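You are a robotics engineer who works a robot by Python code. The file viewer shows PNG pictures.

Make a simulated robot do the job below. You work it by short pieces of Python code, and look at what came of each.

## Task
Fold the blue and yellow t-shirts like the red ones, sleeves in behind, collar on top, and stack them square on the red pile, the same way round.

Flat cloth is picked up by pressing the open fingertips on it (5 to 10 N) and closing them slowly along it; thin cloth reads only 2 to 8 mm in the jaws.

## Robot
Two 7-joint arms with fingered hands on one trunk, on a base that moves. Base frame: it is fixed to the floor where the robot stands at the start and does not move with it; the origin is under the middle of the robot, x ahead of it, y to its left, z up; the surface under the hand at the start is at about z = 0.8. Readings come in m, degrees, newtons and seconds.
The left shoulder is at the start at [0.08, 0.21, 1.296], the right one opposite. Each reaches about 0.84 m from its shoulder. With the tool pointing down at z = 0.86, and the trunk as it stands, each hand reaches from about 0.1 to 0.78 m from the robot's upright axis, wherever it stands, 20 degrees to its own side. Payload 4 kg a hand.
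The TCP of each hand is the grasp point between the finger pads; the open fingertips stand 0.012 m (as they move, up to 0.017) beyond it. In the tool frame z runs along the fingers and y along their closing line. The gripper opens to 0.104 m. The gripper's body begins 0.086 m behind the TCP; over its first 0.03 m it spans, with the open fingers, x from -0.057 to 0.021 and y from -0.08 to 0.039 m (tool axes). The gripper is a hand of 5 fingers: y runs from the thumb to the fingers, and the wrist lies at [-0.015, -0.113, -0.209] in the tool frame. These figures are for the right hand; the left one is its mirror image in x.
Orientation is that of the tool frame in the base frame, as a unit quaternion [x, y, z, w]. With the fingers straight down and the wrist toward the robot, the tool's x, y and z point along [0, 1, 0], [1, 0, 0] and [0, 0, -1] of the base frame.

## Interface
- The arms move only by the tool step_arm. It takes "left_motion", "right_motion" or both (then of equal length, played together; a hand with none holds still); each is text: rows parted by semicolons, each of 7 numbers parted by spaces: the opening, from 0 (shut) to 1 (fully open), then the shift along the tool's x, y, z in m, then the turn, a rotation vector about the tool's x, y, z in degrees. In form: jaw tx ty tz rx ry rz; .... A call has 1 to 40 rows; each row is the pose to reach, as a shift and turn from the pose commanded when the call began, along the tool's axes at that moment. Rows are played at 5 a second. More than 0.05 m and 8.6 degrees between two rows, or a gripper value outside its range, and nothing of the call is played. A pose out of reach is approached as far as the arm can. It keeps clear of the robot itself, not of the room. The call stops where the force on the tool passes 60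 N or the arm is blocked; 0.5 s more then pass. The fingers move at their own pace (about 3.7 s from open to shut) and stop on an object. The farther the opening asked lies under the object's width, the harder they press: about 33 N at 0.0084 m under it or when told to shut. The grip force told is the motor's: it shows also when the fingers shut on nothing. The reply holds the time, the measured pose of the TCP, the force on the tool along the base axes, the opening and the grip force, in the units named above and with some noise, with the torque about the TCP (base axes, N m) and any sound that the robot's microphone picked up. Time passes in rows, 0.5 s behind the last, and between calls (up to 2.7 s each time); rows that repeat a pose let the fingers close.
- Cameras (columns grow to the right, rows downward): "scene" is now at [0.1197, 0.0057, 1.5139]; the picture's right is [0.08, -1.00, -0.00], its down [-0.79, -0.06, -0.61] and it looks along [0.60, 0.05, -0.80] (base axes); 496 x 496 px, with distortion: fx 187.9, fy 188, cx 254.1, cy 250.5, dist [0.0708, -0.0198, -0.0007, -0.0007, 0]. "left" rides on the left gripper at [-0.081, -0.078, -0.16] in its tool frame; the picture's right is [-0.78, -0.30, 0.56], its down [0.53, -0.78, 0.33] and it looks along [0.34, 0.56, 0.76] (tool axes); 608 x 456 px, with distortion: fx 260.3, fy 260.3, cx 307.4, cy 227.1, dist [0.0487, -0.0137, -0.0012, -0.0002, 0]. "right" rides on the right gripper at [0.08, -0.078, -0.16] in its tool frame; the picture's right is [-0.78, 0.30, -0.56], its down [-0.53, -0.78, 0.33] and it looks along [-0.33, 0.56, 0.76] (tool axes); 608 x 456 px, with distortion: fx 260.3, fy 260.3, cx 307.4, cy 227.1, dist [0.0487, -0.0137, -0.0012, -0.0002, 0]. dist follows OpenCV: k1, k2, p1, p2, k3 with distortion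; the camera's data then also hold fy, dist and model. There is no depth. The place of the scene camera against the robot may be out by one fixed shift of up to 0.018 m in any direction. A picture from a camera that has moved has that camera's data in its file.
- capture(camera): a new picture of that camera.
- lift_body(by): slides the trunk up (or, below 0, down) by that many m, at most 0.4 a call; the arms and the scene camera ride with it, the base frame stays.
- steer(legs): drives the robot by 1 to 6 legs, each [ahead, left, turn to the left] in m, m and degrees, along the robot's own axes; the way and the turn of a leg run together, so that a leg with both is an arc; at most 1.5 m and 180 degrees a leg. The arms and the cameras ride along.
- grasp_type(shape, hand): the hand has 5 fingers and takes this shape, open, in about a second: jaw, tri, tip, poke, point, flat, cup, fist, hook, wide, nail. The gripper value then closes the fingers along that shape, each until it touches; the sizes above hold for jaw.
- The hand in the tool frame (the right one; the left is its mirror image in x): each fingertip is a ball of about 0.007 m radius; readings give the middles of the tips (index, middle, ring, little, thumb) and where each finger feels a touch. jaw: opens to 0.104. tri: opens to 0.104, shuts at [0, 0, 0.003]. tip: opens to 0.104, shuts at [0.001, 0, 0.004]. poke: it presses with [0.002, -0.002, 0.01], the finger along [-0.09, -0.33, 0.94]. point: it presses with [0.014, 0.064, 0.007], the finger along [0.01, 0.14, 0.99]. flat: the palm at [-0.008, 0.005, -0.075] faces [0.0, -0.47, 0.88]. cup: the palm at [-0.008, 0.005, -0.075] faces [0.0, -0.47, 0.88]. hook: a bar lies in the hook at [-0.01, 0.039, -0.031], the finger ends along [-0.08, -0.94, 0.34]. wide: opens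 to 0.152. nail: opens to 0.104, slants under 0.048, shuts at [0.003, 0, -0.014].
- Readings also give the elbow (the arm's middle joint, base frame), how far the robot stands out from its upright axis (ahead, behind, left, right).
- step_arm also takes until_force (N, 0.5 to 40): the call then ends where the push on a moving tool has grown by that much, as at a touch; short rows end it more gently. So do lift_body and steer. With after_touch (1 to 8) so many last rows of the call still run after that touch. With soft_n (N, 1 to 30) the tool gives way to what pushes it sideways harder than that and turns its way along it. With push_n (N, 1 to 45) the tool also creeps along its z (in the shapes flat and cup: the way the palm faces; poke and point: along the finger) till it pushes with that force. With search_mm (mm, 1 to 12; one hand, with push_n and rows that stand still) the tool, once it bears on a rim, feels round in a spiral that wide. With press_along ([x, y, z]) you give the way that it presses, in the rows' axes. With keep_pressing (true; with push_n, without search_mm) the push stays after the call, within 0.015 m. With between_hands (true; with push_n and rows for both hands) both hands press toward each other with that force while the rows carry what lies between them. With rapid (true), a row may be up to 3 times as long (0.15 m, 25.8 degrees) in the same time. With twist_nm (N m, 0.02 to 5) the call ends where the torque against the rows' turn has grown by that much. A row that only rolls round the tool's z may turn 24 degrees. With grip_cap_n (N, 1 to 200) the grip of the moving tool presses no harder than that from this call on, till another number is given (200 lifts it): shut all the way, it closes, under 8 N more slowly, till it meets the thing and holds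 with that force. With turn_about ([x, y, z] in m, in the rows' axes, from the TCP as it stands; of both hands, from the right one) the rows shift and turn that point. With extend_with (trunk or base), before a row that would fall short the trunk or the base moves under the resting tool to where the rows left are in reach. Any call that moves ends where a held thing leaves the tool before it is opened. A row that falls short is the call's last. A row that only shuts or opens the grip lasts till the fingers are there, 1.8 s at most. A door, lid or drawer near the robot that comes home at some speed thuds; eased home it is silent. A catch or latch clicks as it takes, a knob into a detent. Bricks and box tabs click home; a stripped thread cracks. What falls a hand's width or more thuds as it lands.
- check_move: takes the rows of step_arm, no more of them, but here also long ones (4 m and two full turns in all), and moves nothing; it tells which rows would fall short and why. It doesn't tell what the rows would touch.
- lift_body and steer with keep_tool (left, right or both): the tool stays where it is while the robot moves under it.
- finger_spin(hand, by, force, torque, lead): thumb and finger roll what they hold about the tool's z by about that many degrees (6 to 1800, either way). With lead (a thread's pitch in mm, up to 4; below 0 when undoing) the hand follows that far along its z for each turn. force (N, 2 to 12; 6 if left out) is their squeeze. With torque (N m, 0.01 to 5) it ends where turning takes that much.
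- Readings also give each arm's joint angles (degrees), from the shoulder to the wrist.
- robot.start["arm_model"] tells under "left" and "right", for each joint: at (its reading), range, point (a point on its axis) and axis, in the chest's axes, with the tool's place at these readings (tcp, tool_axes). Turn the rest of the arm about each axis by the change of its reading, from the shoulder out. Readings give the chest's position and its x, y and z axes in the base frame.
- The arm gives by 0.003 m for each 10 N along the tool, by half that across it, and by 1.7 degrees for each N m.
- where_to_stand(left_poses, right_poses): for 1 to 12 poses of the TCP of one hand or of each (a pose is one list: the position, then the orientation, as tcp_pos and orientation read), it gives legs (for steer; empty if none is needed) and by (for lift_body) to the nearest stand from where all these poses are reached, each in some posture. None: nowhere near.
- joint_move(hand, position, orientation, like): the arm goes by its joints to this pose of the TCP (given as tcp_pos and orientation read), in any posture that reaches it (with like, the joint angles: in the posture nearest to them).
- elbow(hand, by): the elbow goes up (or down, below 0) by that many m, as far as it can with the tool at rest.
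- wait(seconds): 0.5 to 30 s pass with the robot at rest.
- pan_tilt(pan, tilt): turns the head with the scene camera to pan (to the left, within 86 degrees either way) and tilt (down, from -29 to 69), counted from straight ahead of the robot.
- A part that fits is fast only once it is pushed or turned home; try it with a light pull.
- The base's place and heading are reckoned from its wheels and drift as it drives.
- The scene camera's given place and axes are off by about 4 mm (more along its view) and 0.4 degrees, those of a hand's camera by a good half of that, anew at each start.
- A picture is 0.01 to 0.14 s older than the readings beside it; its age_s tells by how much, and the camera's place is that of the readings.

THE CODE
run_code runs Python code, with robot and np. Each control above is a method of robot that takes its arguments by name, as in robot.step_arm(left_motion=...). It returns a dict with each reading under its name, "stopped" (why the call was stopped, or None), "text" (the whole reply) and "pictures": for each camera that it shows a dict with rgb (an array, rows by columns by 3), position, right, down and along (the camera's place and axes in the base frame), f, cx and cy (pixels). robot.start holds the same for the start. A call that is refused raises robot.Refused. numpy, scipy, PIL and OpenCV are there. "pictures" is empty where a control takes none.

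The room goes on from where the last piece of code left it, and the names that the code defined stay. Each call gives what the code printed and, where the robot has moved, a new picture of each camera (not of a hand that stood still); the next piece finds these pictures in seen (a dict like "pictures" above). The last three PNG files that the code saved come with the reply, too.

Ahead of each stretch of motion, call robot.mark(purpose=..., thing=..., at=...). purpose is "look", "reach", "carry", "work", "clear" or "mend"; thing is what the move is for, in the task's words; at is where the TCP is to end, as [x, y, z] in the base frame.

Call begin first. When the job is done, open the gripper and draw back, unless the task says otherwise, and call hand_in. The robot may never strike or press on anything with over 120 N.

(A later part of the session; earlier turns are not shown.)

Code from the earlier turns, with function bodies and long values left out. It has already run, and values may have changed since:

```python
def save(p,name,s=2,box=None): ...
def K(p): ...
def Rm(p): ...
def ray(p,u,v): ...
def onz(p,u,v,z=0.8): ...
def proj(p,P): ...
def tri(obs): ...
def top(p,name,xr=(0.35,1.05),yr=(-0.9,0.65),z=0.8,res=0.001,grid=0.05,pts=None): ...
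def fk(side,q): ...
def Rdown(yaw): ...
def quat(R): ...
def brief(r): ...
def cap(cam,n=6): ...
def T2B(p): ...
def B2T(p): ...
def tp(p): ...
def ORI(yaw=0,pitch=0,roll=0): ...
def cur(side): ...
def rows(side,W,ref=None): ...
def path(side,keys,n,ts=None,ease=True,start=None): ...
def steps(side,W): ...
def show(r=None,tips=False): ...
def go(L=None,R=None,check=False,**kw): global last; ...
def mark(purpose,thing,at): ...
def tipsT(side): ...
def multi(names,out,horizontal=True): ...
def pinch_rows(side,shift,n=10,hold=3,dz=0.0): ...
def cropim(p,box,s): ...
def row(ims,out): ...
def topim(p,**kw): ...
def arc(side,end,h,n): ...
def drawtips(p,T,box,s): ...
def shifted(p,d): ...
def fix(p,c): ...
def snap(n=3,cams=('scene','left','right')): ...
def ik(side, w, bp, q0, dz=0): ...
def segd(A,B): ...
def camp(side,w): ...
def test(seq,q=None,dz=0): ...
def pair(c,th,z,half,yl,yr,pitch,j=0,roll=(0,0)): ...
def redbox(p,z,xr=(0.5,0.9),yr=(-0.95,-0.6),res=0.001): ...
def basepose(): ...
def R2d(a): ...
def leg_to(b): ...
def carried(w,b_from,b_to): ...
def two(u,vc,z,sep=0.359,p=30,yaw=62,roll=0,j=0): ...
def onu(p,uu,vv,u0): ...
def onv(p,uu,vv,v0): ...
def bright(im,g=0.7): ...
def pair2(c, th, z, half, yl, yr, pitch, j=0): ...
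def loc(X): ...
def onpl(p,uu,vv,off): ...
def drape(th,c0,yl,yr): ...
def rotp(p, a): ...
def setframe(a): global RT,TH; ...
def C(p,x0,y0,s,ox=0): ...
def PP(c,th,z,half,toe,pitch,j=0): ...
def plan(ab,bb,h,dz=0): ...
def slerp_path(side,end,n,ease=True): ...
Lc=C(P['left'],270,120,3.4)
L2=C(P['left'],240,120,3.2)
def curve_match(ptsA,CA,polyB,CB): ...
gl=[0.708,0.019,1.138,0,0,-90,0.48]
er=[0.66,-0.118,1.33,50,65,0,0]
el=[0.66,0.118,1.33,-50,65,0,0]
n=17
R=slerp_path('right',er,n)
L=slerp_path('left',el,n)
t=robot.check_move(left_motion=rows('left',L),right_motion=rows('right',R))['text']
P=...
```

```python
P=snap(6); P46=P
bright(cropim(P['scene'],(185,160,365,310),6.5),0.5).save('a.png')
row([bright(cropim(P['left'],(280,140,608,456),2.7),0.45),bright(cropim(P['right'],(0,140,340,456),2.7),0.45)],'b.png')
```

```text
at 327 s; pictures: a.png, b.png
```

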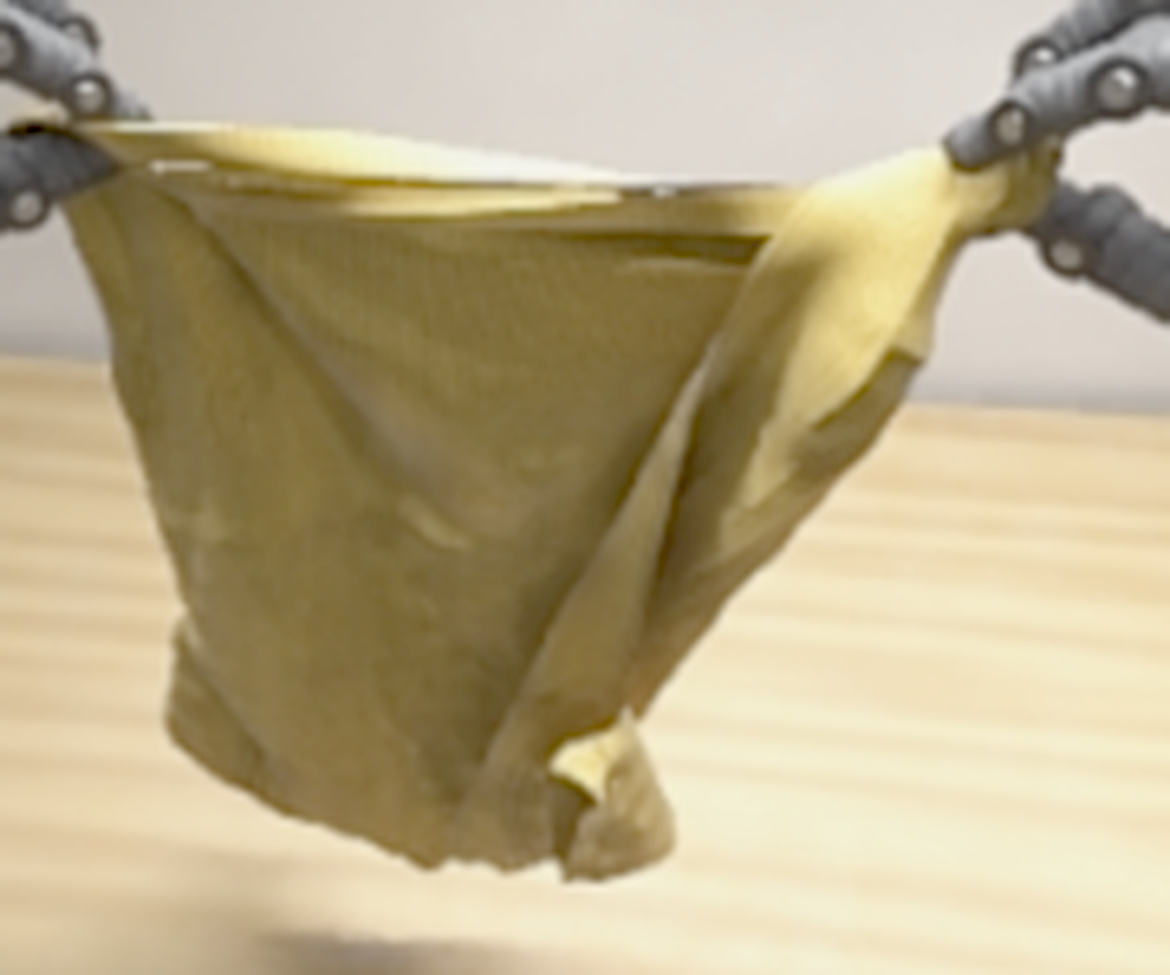

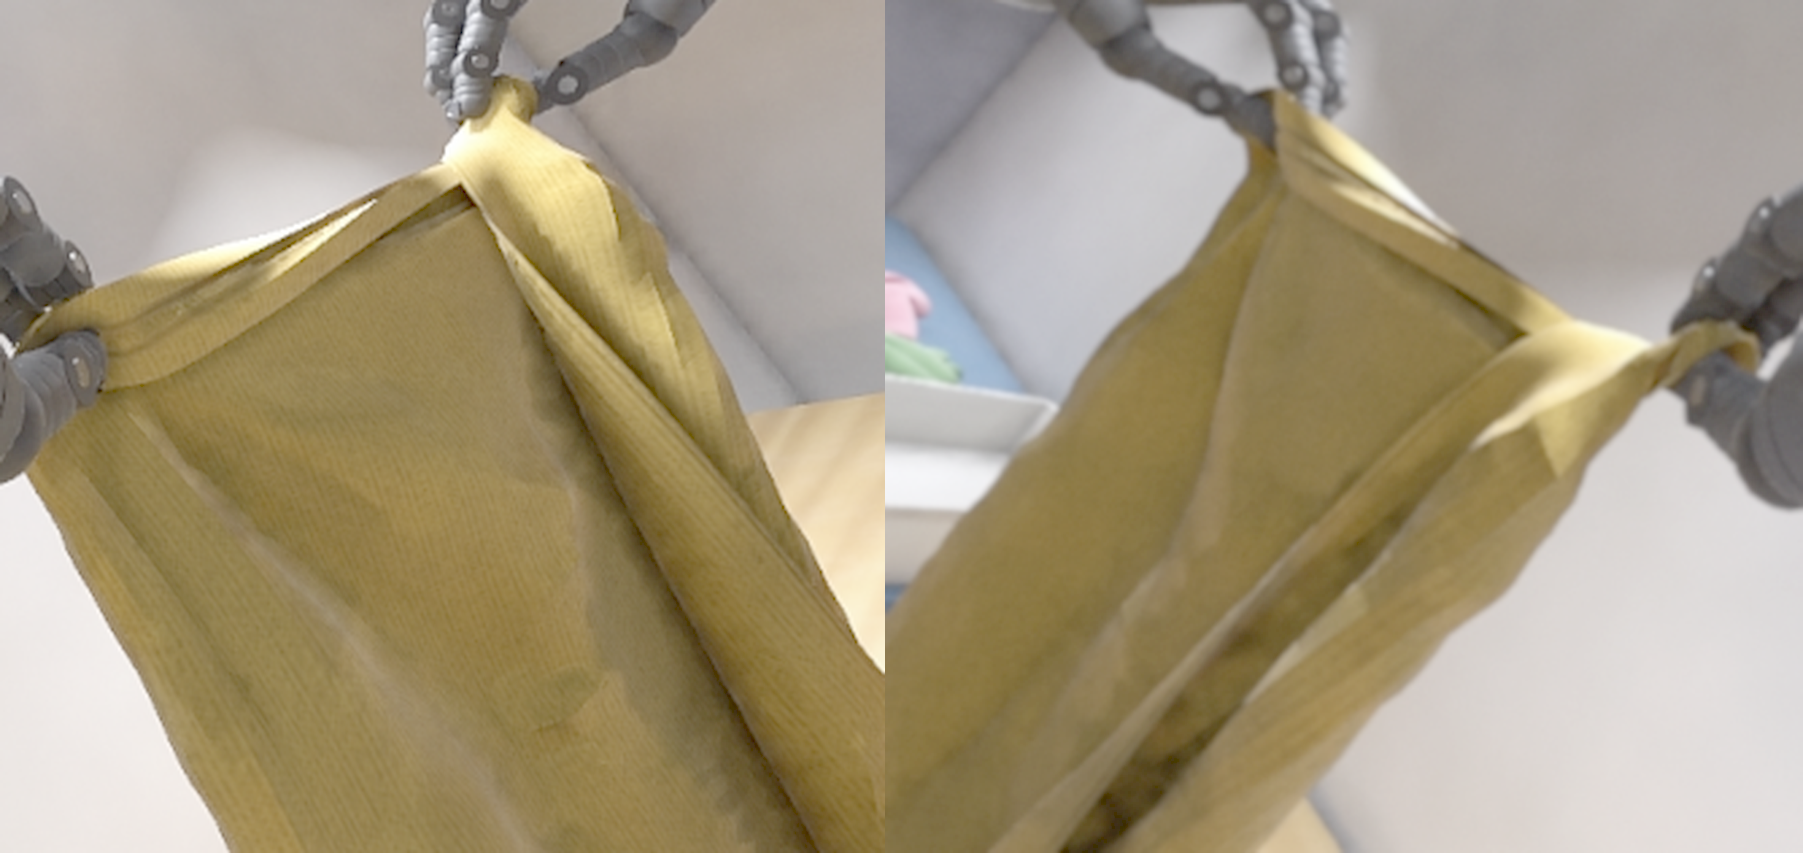

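```python
s_=P['scene']
for q in [(250,293),(262,294),(278,295)]:
    d=ray(s_,*q); o=np.array(s_['position']); print((o+d*(0.65-o[0])/d[0]).round(3))
def HH(u,z,tl,tr,p,half=0.118): return [u,half,z,-tl,p,0,0],[u,-half,z,tr,p,0,0]
ks=[HH(0.56,1.30,65,70,62),HH(0.505,1.25,75,80,60),HH(0.52,1.215,73,80,56),HH(0.59,1.175,66,80,50),HH(0.73,1.05,55,76,38),HH(0.87,0.90,45,66,24),HH(0.95,0.832,40,60,20)]
ts=[0.13,0.24,0.31,0.41,0.62,0.84,1]
L=path('left',[k[0] for k in ks],28,ts=ts); R=path('right',[k[1] for k in ks],28,ts=ts)
print(steps('left',L),steps('right',R))
print(robot.check_move(left_motion=rows('left',L),right_motion=rows('right',R))['text'][:900])
```

```text
[0.65  0.036 0.935]
[ 0.65  -0.003  0.934]
[ 0.65  -0.056  0.936]
(np.float64(0.042267895102144216), np.float64(4.315274294926881)) (np.float64(0.042267895102144216), np.float64(4.133501562708083))
right hand would fall short: row 27, 28 (row 27: joint 4 at its end (1 is at the shoulder); short by 0.004 m and 0.0 degrees; the last pose is in reach with the trunk moved by -0.15 m; with extend_with the robot looks for a place from which the rows are in reach)
left fingertips at the last pose, as now bent (base frame): [[0.94, 0.196, 0.831], [0.948, 0.211, 0.832], [0.955, 0.227, 0.834], [0.961, 0.24, 0.846], [0.933, 0.208, 0.831]]
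right fingertips at the last pose, as now bent (base frame): [[0.958, -0.016, 0.832], [0.972, -0.025, 0.833], [0.986, -0.036, 0.835], [0.997, -0.044, 0.847], [0.958, -0.03, 0.832]]
at 327 s; pictures: scene
```

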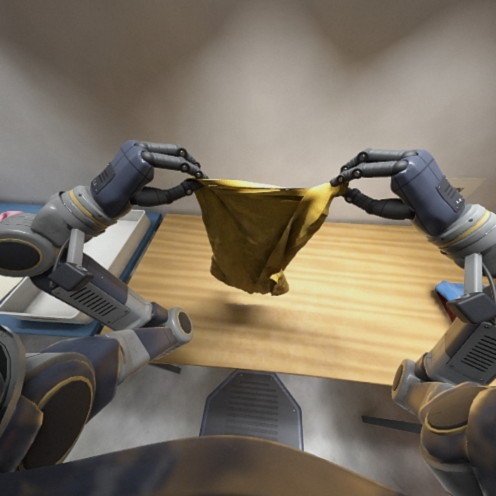

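```python
ks=[HH(0.56,1.28,65,70,62),HH(0.505,1.225,75,80,58),HH(0.52,1.192,73,80,55),HH(0.59,1.155,66,80,49),HH(0.73,1.035,55,74,38),HH(0.865,0.895,45,62,26),HH(0.935,0.838,40,52,22)]
L=path('left',[k[0] for k in ks],28,ts=ts); R=path('right',[k[1] for k in ks],28,ts=ts)
t=robot.check_move(left_motion=rows('left',L),right_motion=rows('right',R))['text']; print(t[:300])
if t.startswith('every row'):
    mark('mend','yellow t-shirt',ks[-1][0]); go(L,R); show()
    P=snap(4); P47=P
    row([bright(cropim(P['left'],(0,0,608,456),1.4)),bright(cropim(P['right'],(0,0,608,456),1.4))],'b.png')
    topim(P['scene'],xr=(0.42,1.02),yr=(-0.33,0.33),z=0.808,res=0.0007).save('a.png')
```

```text
every row is in reach
left fingertips at the last pose, as now bent (base frame): [[0.925, 0.194, 0.838], [0.933, 0.21, 0.838], [0.94, 0.226, 0.84], [0.946, 0.239, 0.852], [0.918, 0.206, 0.837]]
right fingertips at the last pose, as now bent (base frame): [[0.945, -0.018, 0.838], [0.958, -0.028, 0.8
t 334.1 stopped None
left [0.9353 0.1214 0.8374] [-40.2  22.1   0.1] F [ 2.3 -1.8 -2.3] open 0.0048 grip 18.6 elbow [0.511 0.195 1.046] q [-3.3, 37.1, 20.5, 40.0, 48.9, -48.8, -82.3]
right [ 0.9354 -0.1165  0.8376] [51.7 21.9  0.1] F [-3.6  0.7 -1.5] open 0.0063 grip 18.5 elbow [ 0.542 -0.274  1.078] q [15.4, 46.4, -31.8, 26.3, 90.0, -48.2, -90.2]
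  >> left joints allow a turn about the tool's z of: [30.0, -140.0]
  >> right joints allow a turn about the tool's z of: [30.0, -10.0]
at 334 s; pictures: scene, right, left, b.png, a.png
```

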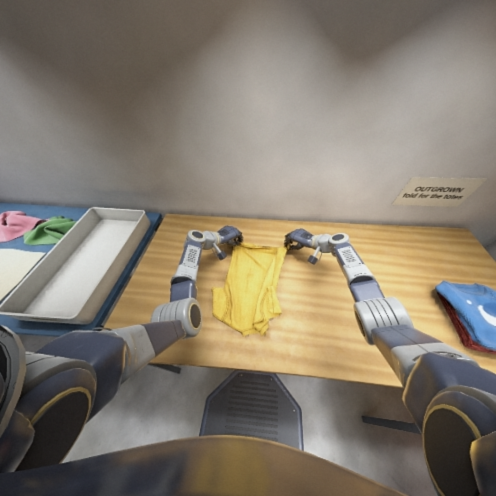

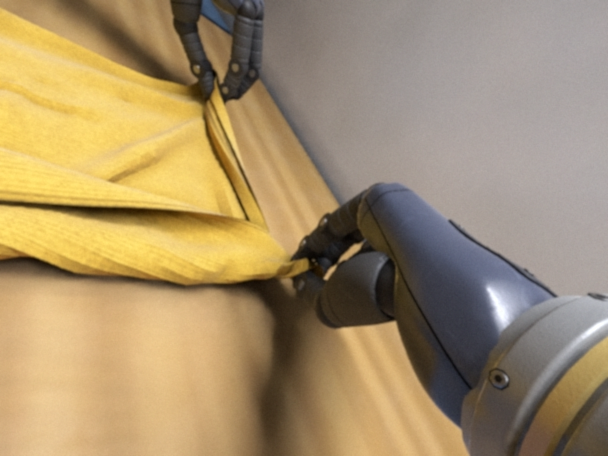

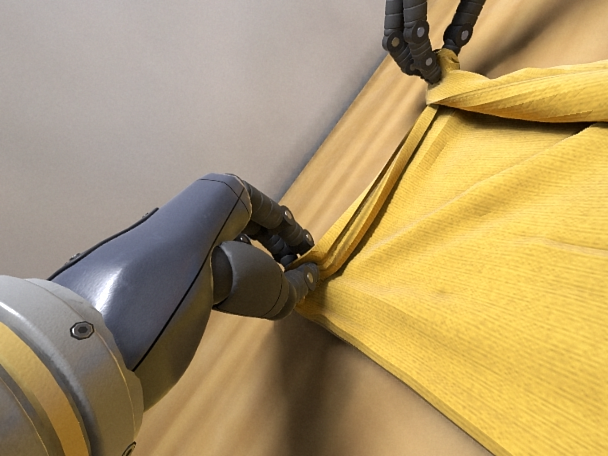

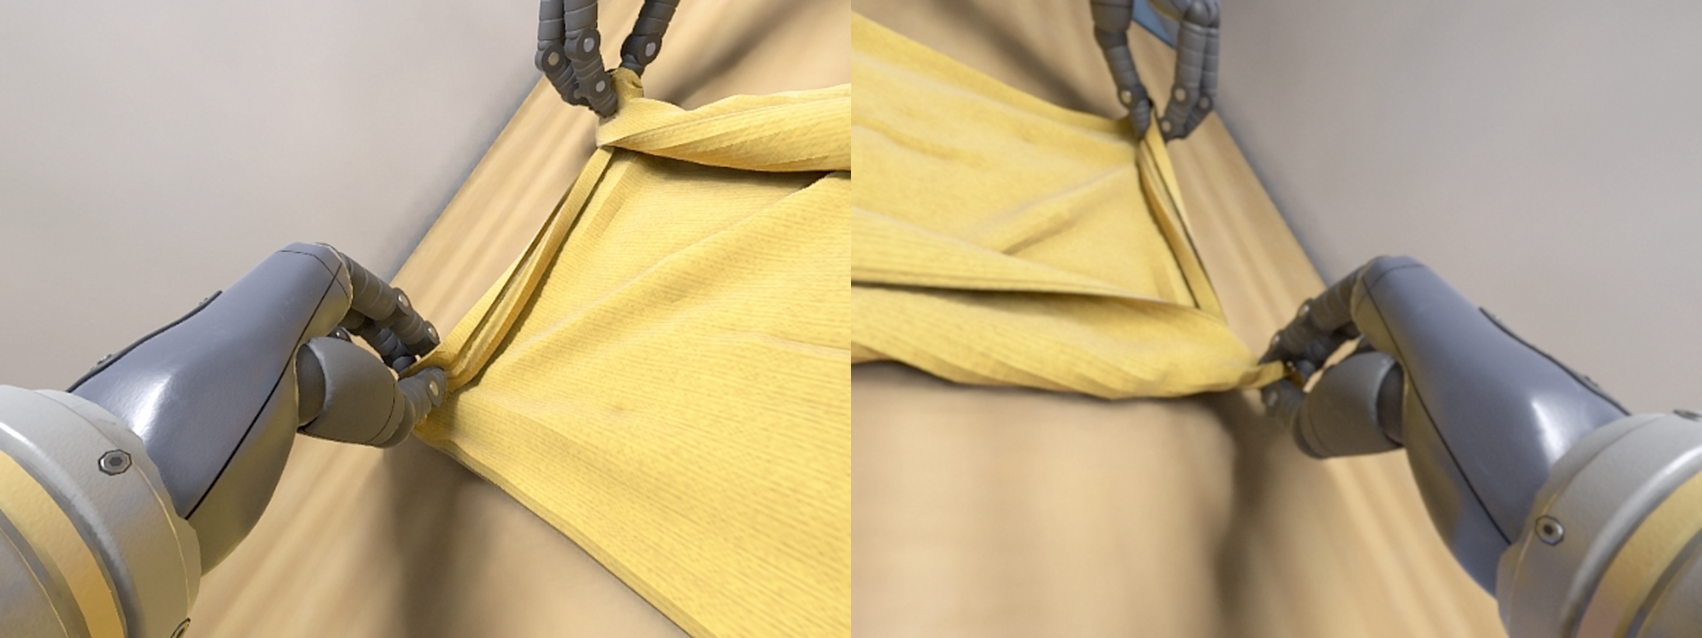

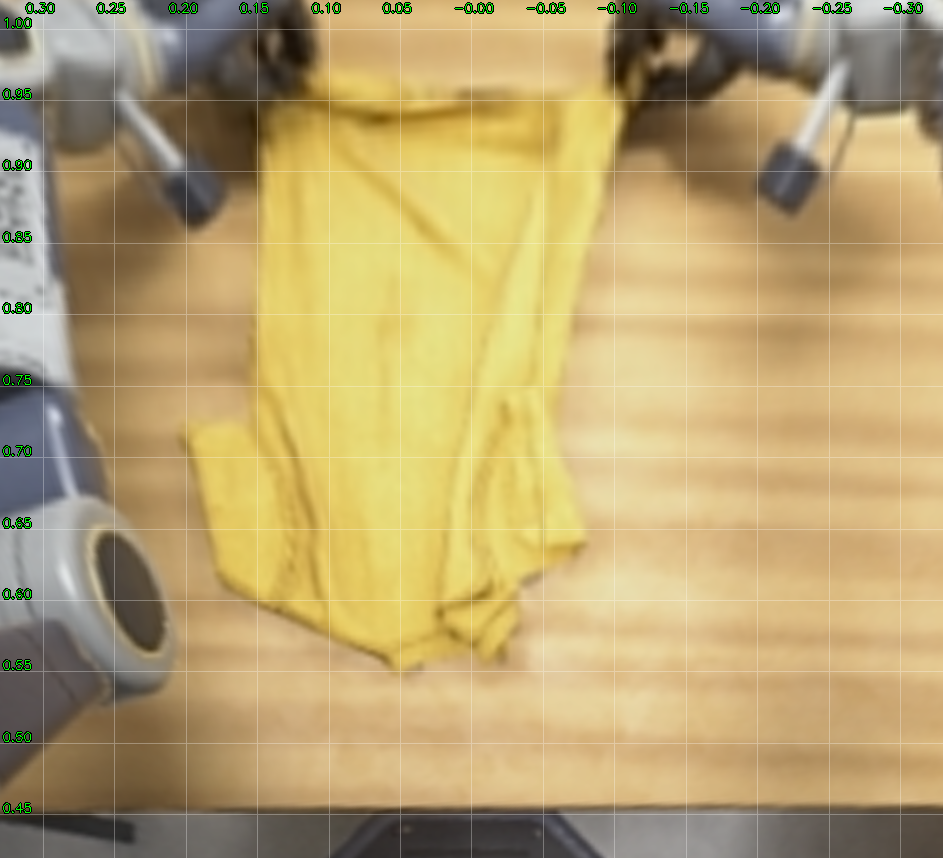

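```python
dl=[0.937,0.122,0.82,-40,22,0,0]; dr=[0.937,-0.117,0.822,52,23,0,0]
L=list(path('left',[dl],2)); R=list(path('right',[dr],2))
for j in (0.15,0.3): L.append(np.r_[dl[:6],j]); R.append(np.r_[dr[:6],j])
hl=[0.69,0.215,0.92,-45,0,0,0.55]; hr=[0.68,-0.12,0.92,45,0,0,0.55]
L+=list(path('left',[[0.93,0.135,0.865,-40,21,0,0.35],[0.84,0.175,0.915,-42,12,0,0.45],hl],12,start=L[-1]))
R+=list(path('right',[[0.93,-0.135,0.865,51,21,0,0.35],[0.84,-0.135,0.915,48,12,0,0.45],hr],12,start=R[-1]))
L=np.array(L);R=np.array(R)
t=robot.check_move(left_motion=rows('left',L),right_motion=rows('right',R))['text']; print(t[:300])
if t.startswith('every row'):
    mark('clear','yellow t-shirt hem',dl); go(L[:4],R[:4])
    mark('reach','yellow t-shirt sleeves',hl); go(L[4:],R[4:]); show()
    P=snap(5); P48=P
    row([bright(cropim(P['left'],(0,0,608,456),1.5)),bright(cropim(P['right'],(0,0,608,456),1.5))],'b.png')
    topim(P['scene'],xr=(0.5,1.02),yr=(-0.25,0.3),z=0.808,res=0.0006).save('a.png')
    row([topim(P['left'],xr=(0.52,1.0),yr=(-0.17,0.25),z=0.812,res=0.0005),topim(P['right'],xr=(0.52,1.0),yr=(-0.17,0.25),z=0.812,res=0.0005)],'c.png')
```

```text
every row is in reach
left fingertips at the last pose, as now bent (base frame): [[0.671, 0.264, 0.918], [0.68, 0.278, 0.919], [0.689, 0.293, 0.922], [0.699, 0.302, 0.934], [0.666, 0.275, 0.922]]
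right fingertips at the last pose, as now bent (base frame): [[0.692, -0.046, 0.915], [0.704, -0.057, 0
t 340.4 stopped None
left [0.6895 0.2146 0.9202] [-44.8   0.    0.1] F [ 0.9 -0.3 -0.1] open 0.0562 grip 0.0 elbow [0.367 0.206 0.996] q [3.9, 7.6, 16.6, 105.3, 31.3, -94.5, -58.1]
right [ 0.679  -0.12    0.9194] [45.3  0.  -0.1] F [-1.2 -0.5  0.4] open 0.0559 grip 0.1 elbow [ 0.339 -0.228  0.996] q [56.7, 3.9, -58.4, 110.4, 27.5, -83.6, -38.7]
  >> left joints allow a turn about the tool's z of: [40.0, -130.0]
  >> right joints allow a turn about the tool's z of: [150.0, -190.0]
at 340 s; pictures: scene, right, left, b.png, a.png, c.png
```

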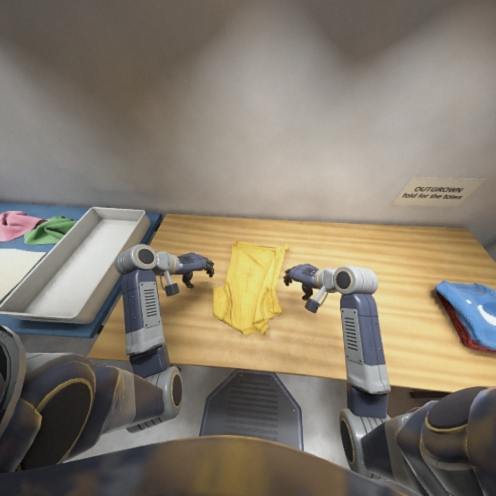

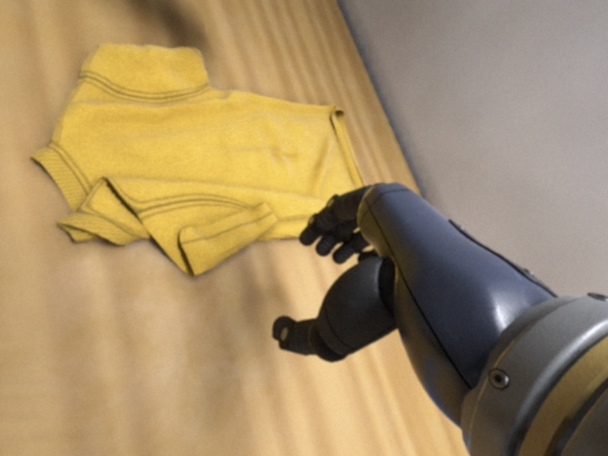

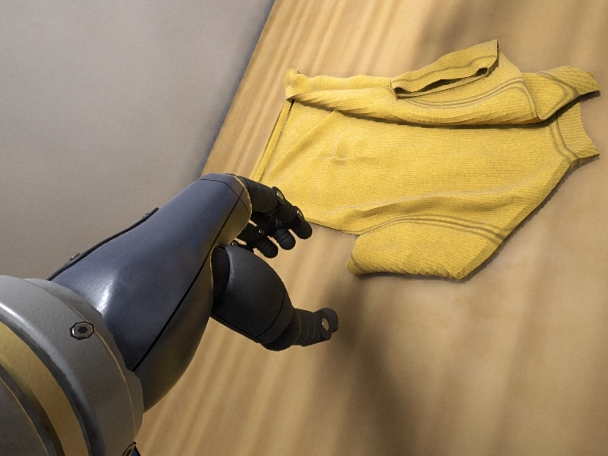

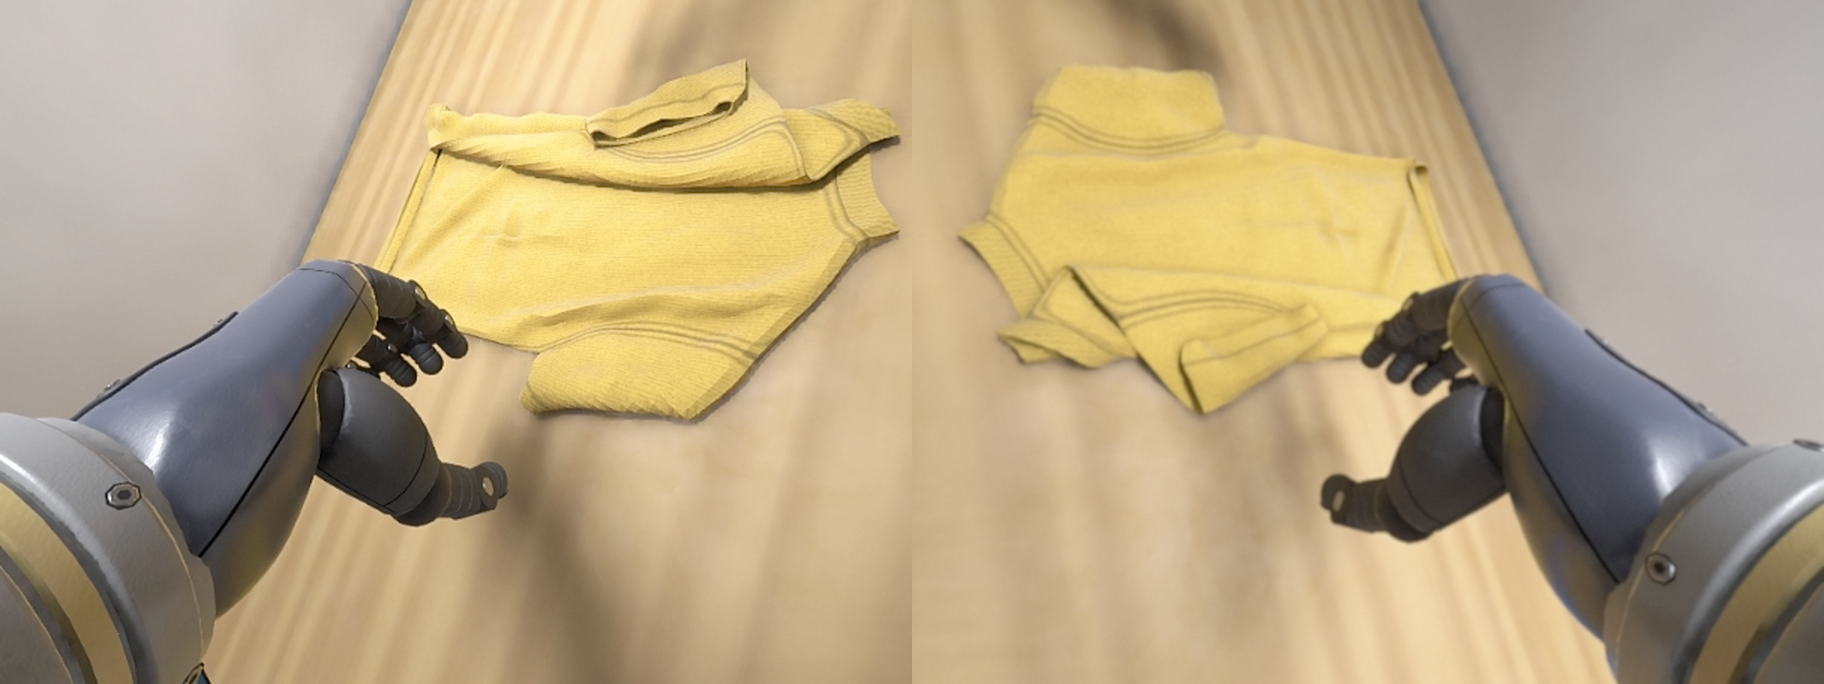

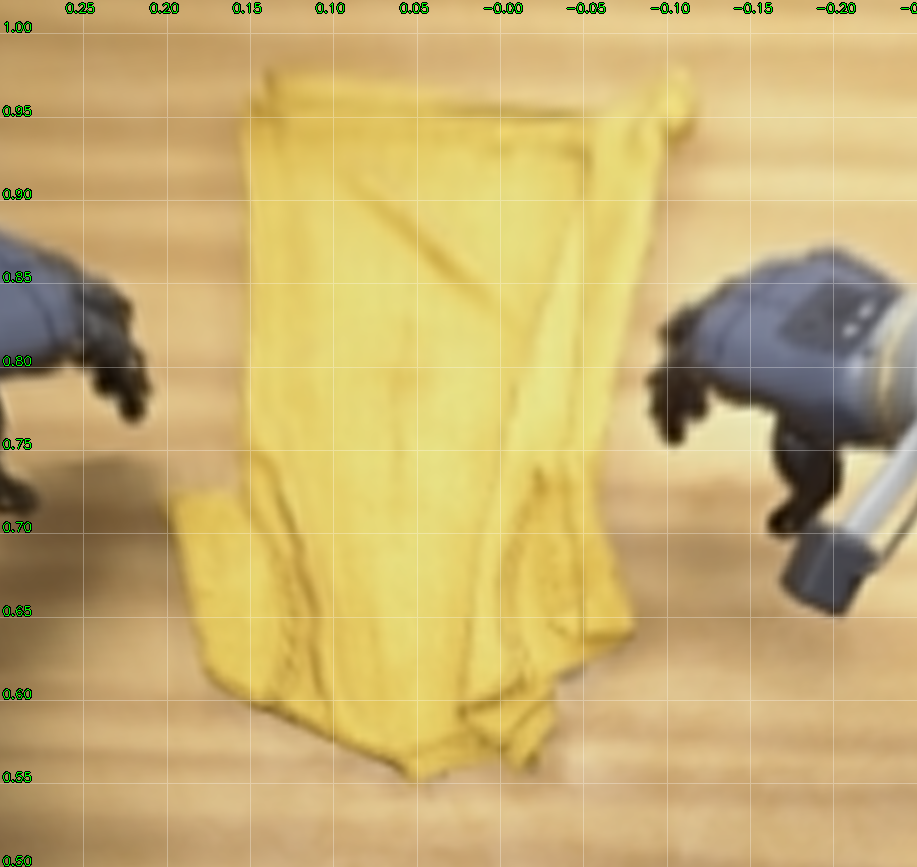

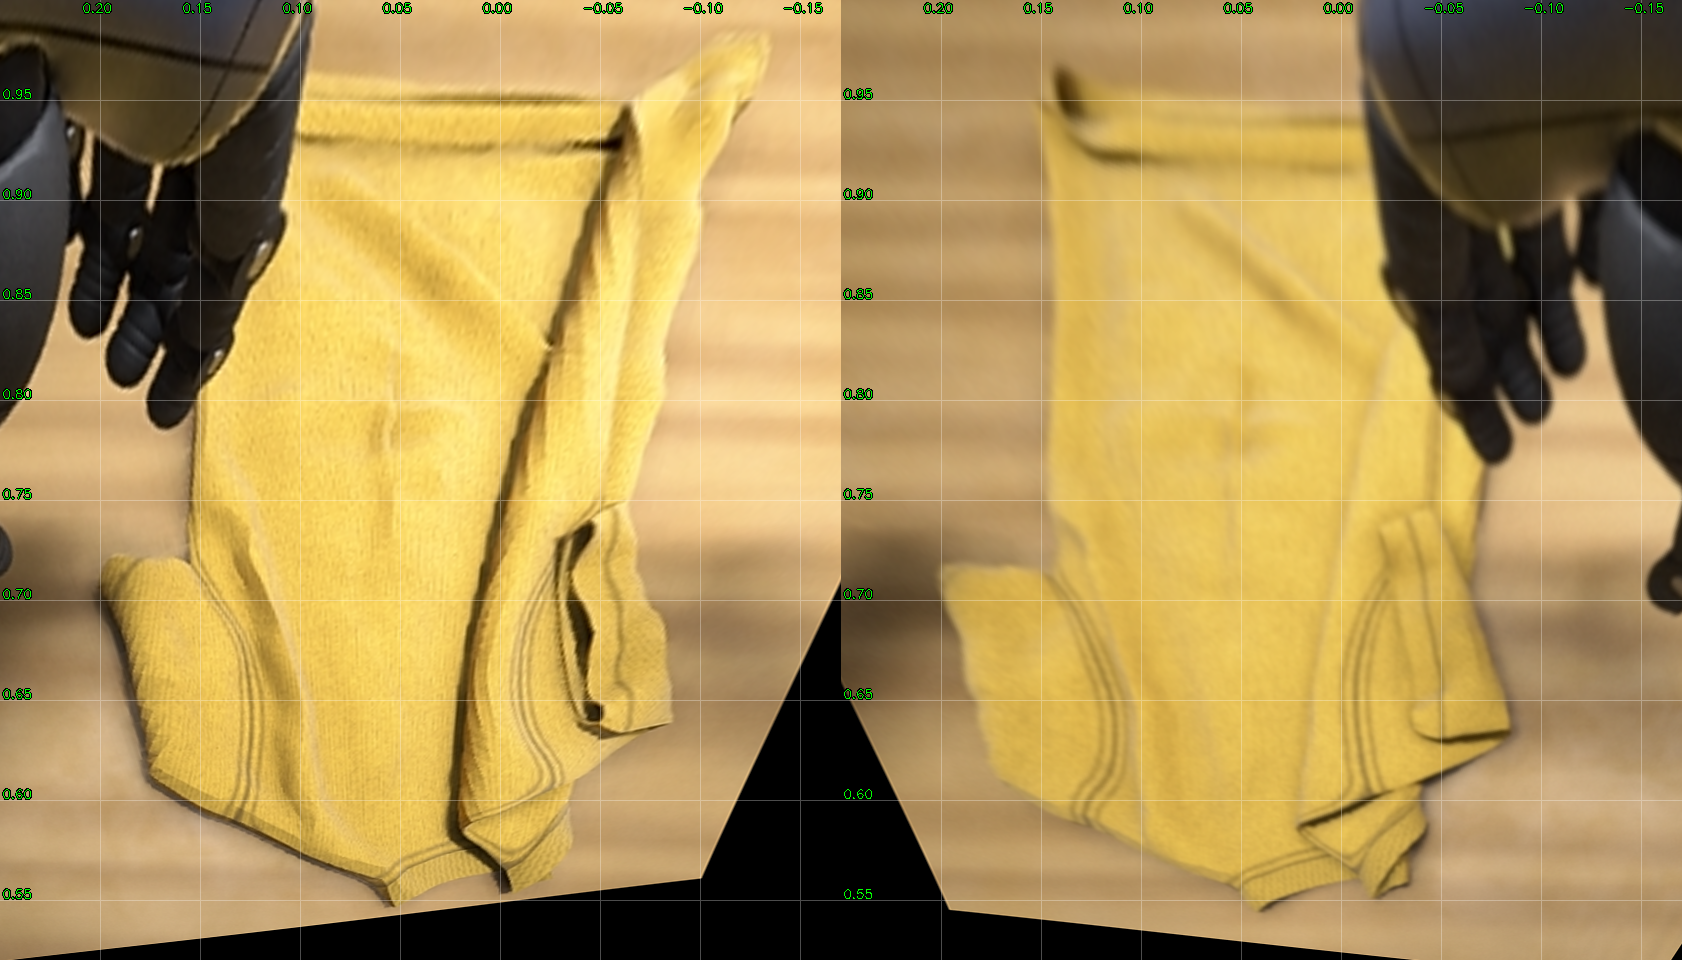

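```python
row([cropim(P['left'],(380,25,540,145),5.5),cropim(P['right'],(130,175,290,295),5.5)],'a.png')
row([cropim(P['left'],(335,190,515,300),5),cropim(P['right'],(65,30,245,140),5)],'b.png')
La=C(P['left'],0,0,1.5); Ra=C(P['right'],0,0,1.5,912)
for n,o in [('r fold corner',[La(746,60),Ra(1203,413)]),('r cuff low',[La(590,125),Ra(1325,322)]),('r cuff top',[La(730,103),Ra(1185,345)]),('pleat tip',[La(810,180),Ra(1070,267)]),
 ('collar l',[La(898,232),Ra(958,235)]),('l fold top',[La(695,420),Ra(1062,67)]),('l fold low',[La(522,405),Ra(1212,75)]),('l armpit',[La(538,352),Ra(1225,133)]),('l armhole top',[La(755,355),Ra(1033,112)])]:
    X,e=tri(o); print(n,X.round(3),e)
```

```text
r fold corner [ 0.637 -0.084  0.812] [array([ 2. , -0.1]), array([ 2. , -0.5])]
r cuff low [ 0.735 -0.041  0.826] [array([-0.4, -0.1]), array([-0.4,  0.1])]
r cuff top [ 0.636 -0.04   0.821] [array([ 2.8, -0.1]), array([ 2.7, -0.6])]
pleat tip [0.587 0.02  0.814] [array([-0.2, -0. ]), array([-0.2,  0. ])]
collar l [0.545 0.048 0.802] [array([ 2.3, -0.1]), array([2.2, 0.1])]
l fold top [0.611 0.174 0.809] [array([-0.2, -0.1]), array([-0.3, -0.1])]
l fold low [0.717 0.198 0.814] [array([0.3, 0.1]), array([ 0.2, -0.1])]
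l armpit [0.722 0.153 0.801] [array([2.9, 0.9]), array([ 2.7, -0.5])]
l armhole top [0.59  0.13  0.811] [array([1.7, 0.3]), array([1.5, 0.2])]
at 340 s; pictures: a.png, b.png
```

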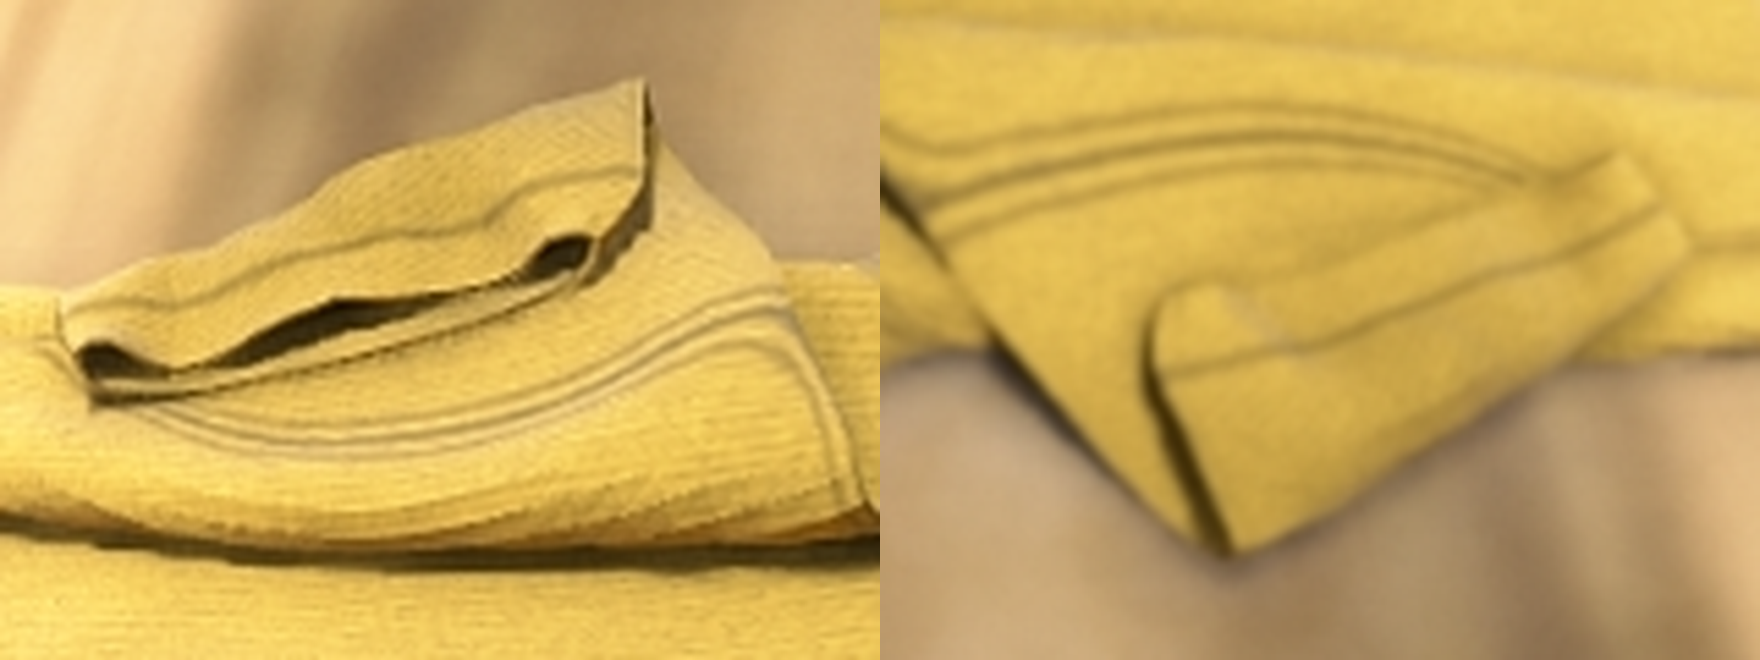

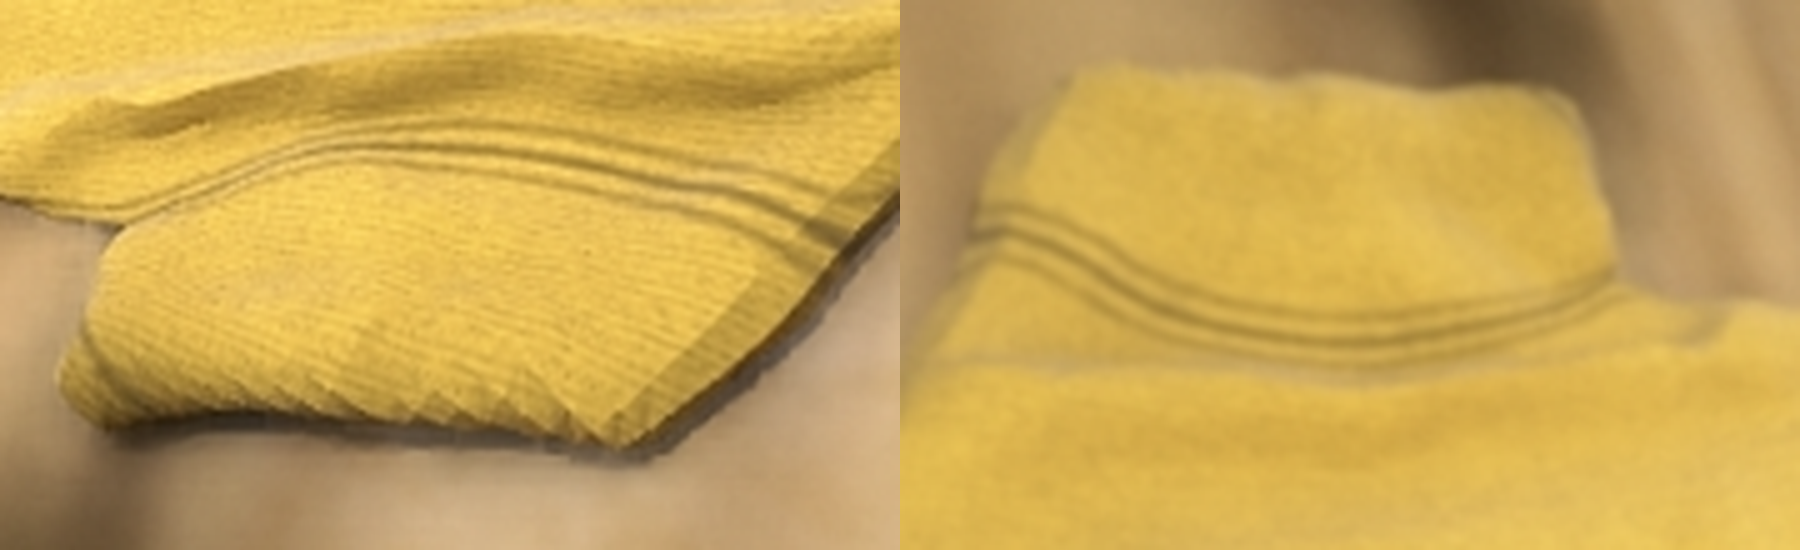

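```python
gl=[0.665,0.172,0.817,-68,0,0,0.5]; gr=[0.657,-0.073,0.82,68,0,0,0.42]
L=path('left',[[0.668,0.178,0.86,-62,0,0,0.5],gl],8); R=path('right',[[0.659,-0.08,0.86,62,0,0,0.42],gr],8)
t=robot.check_move(left_motion=rows('left',L),right_motion=rows('right',R))['text']; print(t[:300])
if t.startswith('every row'):
    mark('reach','yellow t-shirt sleeves',gl); go(L,R)
    L=np.array([cur('left')]*4+pinch_rows('left',(0,0),n=9,hold=2)); R=np.array([cur('right')]*4+pinch_rows('right',(0.002,0.005),n=9,hold=2))
    go(L,R,push_n=6,grip_cap_n=16); show()
    el=[0.665,0.185,0.832,-66,5,0,0]; er=[0.65,-0.165,0.84,66,5,0,0]
    L=path('left',[[0.665,0.175,0.83,-68,2,0,0],el],9,ts=[0.35,1]); R=path('right',[[0.657,-0.085,0.86,68,2,0,0],[0.653,-0.13,0.865,67,4,0,0],er],9,ts=[0.35,0.7,1])
    mark('work','yellow t-shirt sleeves',er); go(L,R); show()
    P=snap(4); P49=P
    row([bright(cropim(P['left'],(0,0,608,456),1.5)),bright(cropim(P['right'],(0,0,608,456),1.5))],'b.png')
    topim(P['scene'],xr=(0.5,1.02),yr=(-0.28,0.28),z=0.808,res=0.0006).save('a.png')
```

```text
every row is in reach
left fingertips at the last pose, as now bent (base frame): [[0.657, 0.197, 0.813], [0.673, 0.204, 0.813], [0.688, 0.212, 0.817], [0.702, 0.217, 0.829], [0.63, 0.263, 0.813]]
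right fingertips at the last pose, as now bent (base frame): [[0.666, 0.022, 0.817], [0.682, 0.017, 0.8
t 348.7 stopped None
left [0.6653 0.1715 0.8136] [-68.    0.2   0.2] F [ 2.5 -0.4  6.7] open 0.0129 grip 16.0 elbow [0.346 0.205 0.996] q [1.7, 3.7, 13.1, 87.7, 36.1, -86.6, -83.7]
right [ 0.6603 -0.0695  0.8138] [67.6  0.  -0.1] F [-0.4  1.4  6.9] open 0.0074 grip 16.1 elbow [ 0.333 -0.22   0.996] q [52.2, 1.9, -59.7, 90.4, 34.4, -73.5, -64.4]
  >> left_mean force: [2.67, -0.17, 6.22]
  >> right_mean force: [-0.96, 1.29, 7.28]
  >> left joints allow a turn about the tool's z of: [150.0, -180.0]
  >> right joints allow a turn about the tool's z of: [50.0, -160.0]
t 351.0 stopped None
left [0.6641 0.1853 0.8278] [-66.3   5.   -0.1] F [ 2.7 -0.9 -0.3] open 0.01 grip 16.3 elbow [0.345 0.205 0.996] q [4.8, 3.4, 15.9, 88.9, 41.0, -89.8, -86.4]
right [ 0.6496 -0.1642  0.8375] [66.2  4.9  0.1] F [-1.2  0.6 -1.8] open 0.0063 grip 15.5 elbow [ 0.325 -0.199  0.997] q [63.3, -1.1, -45.4, 94.6, 40.9, -88.9, -82.9]
  >> left joints allow a turn about the tool's z of: [160.0, -170.0]
  >> right joints allow a turn about the tool's z of: [100.0, -170.0]
at 351 s; pictures: scene, right, left, b.png, a.png
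```

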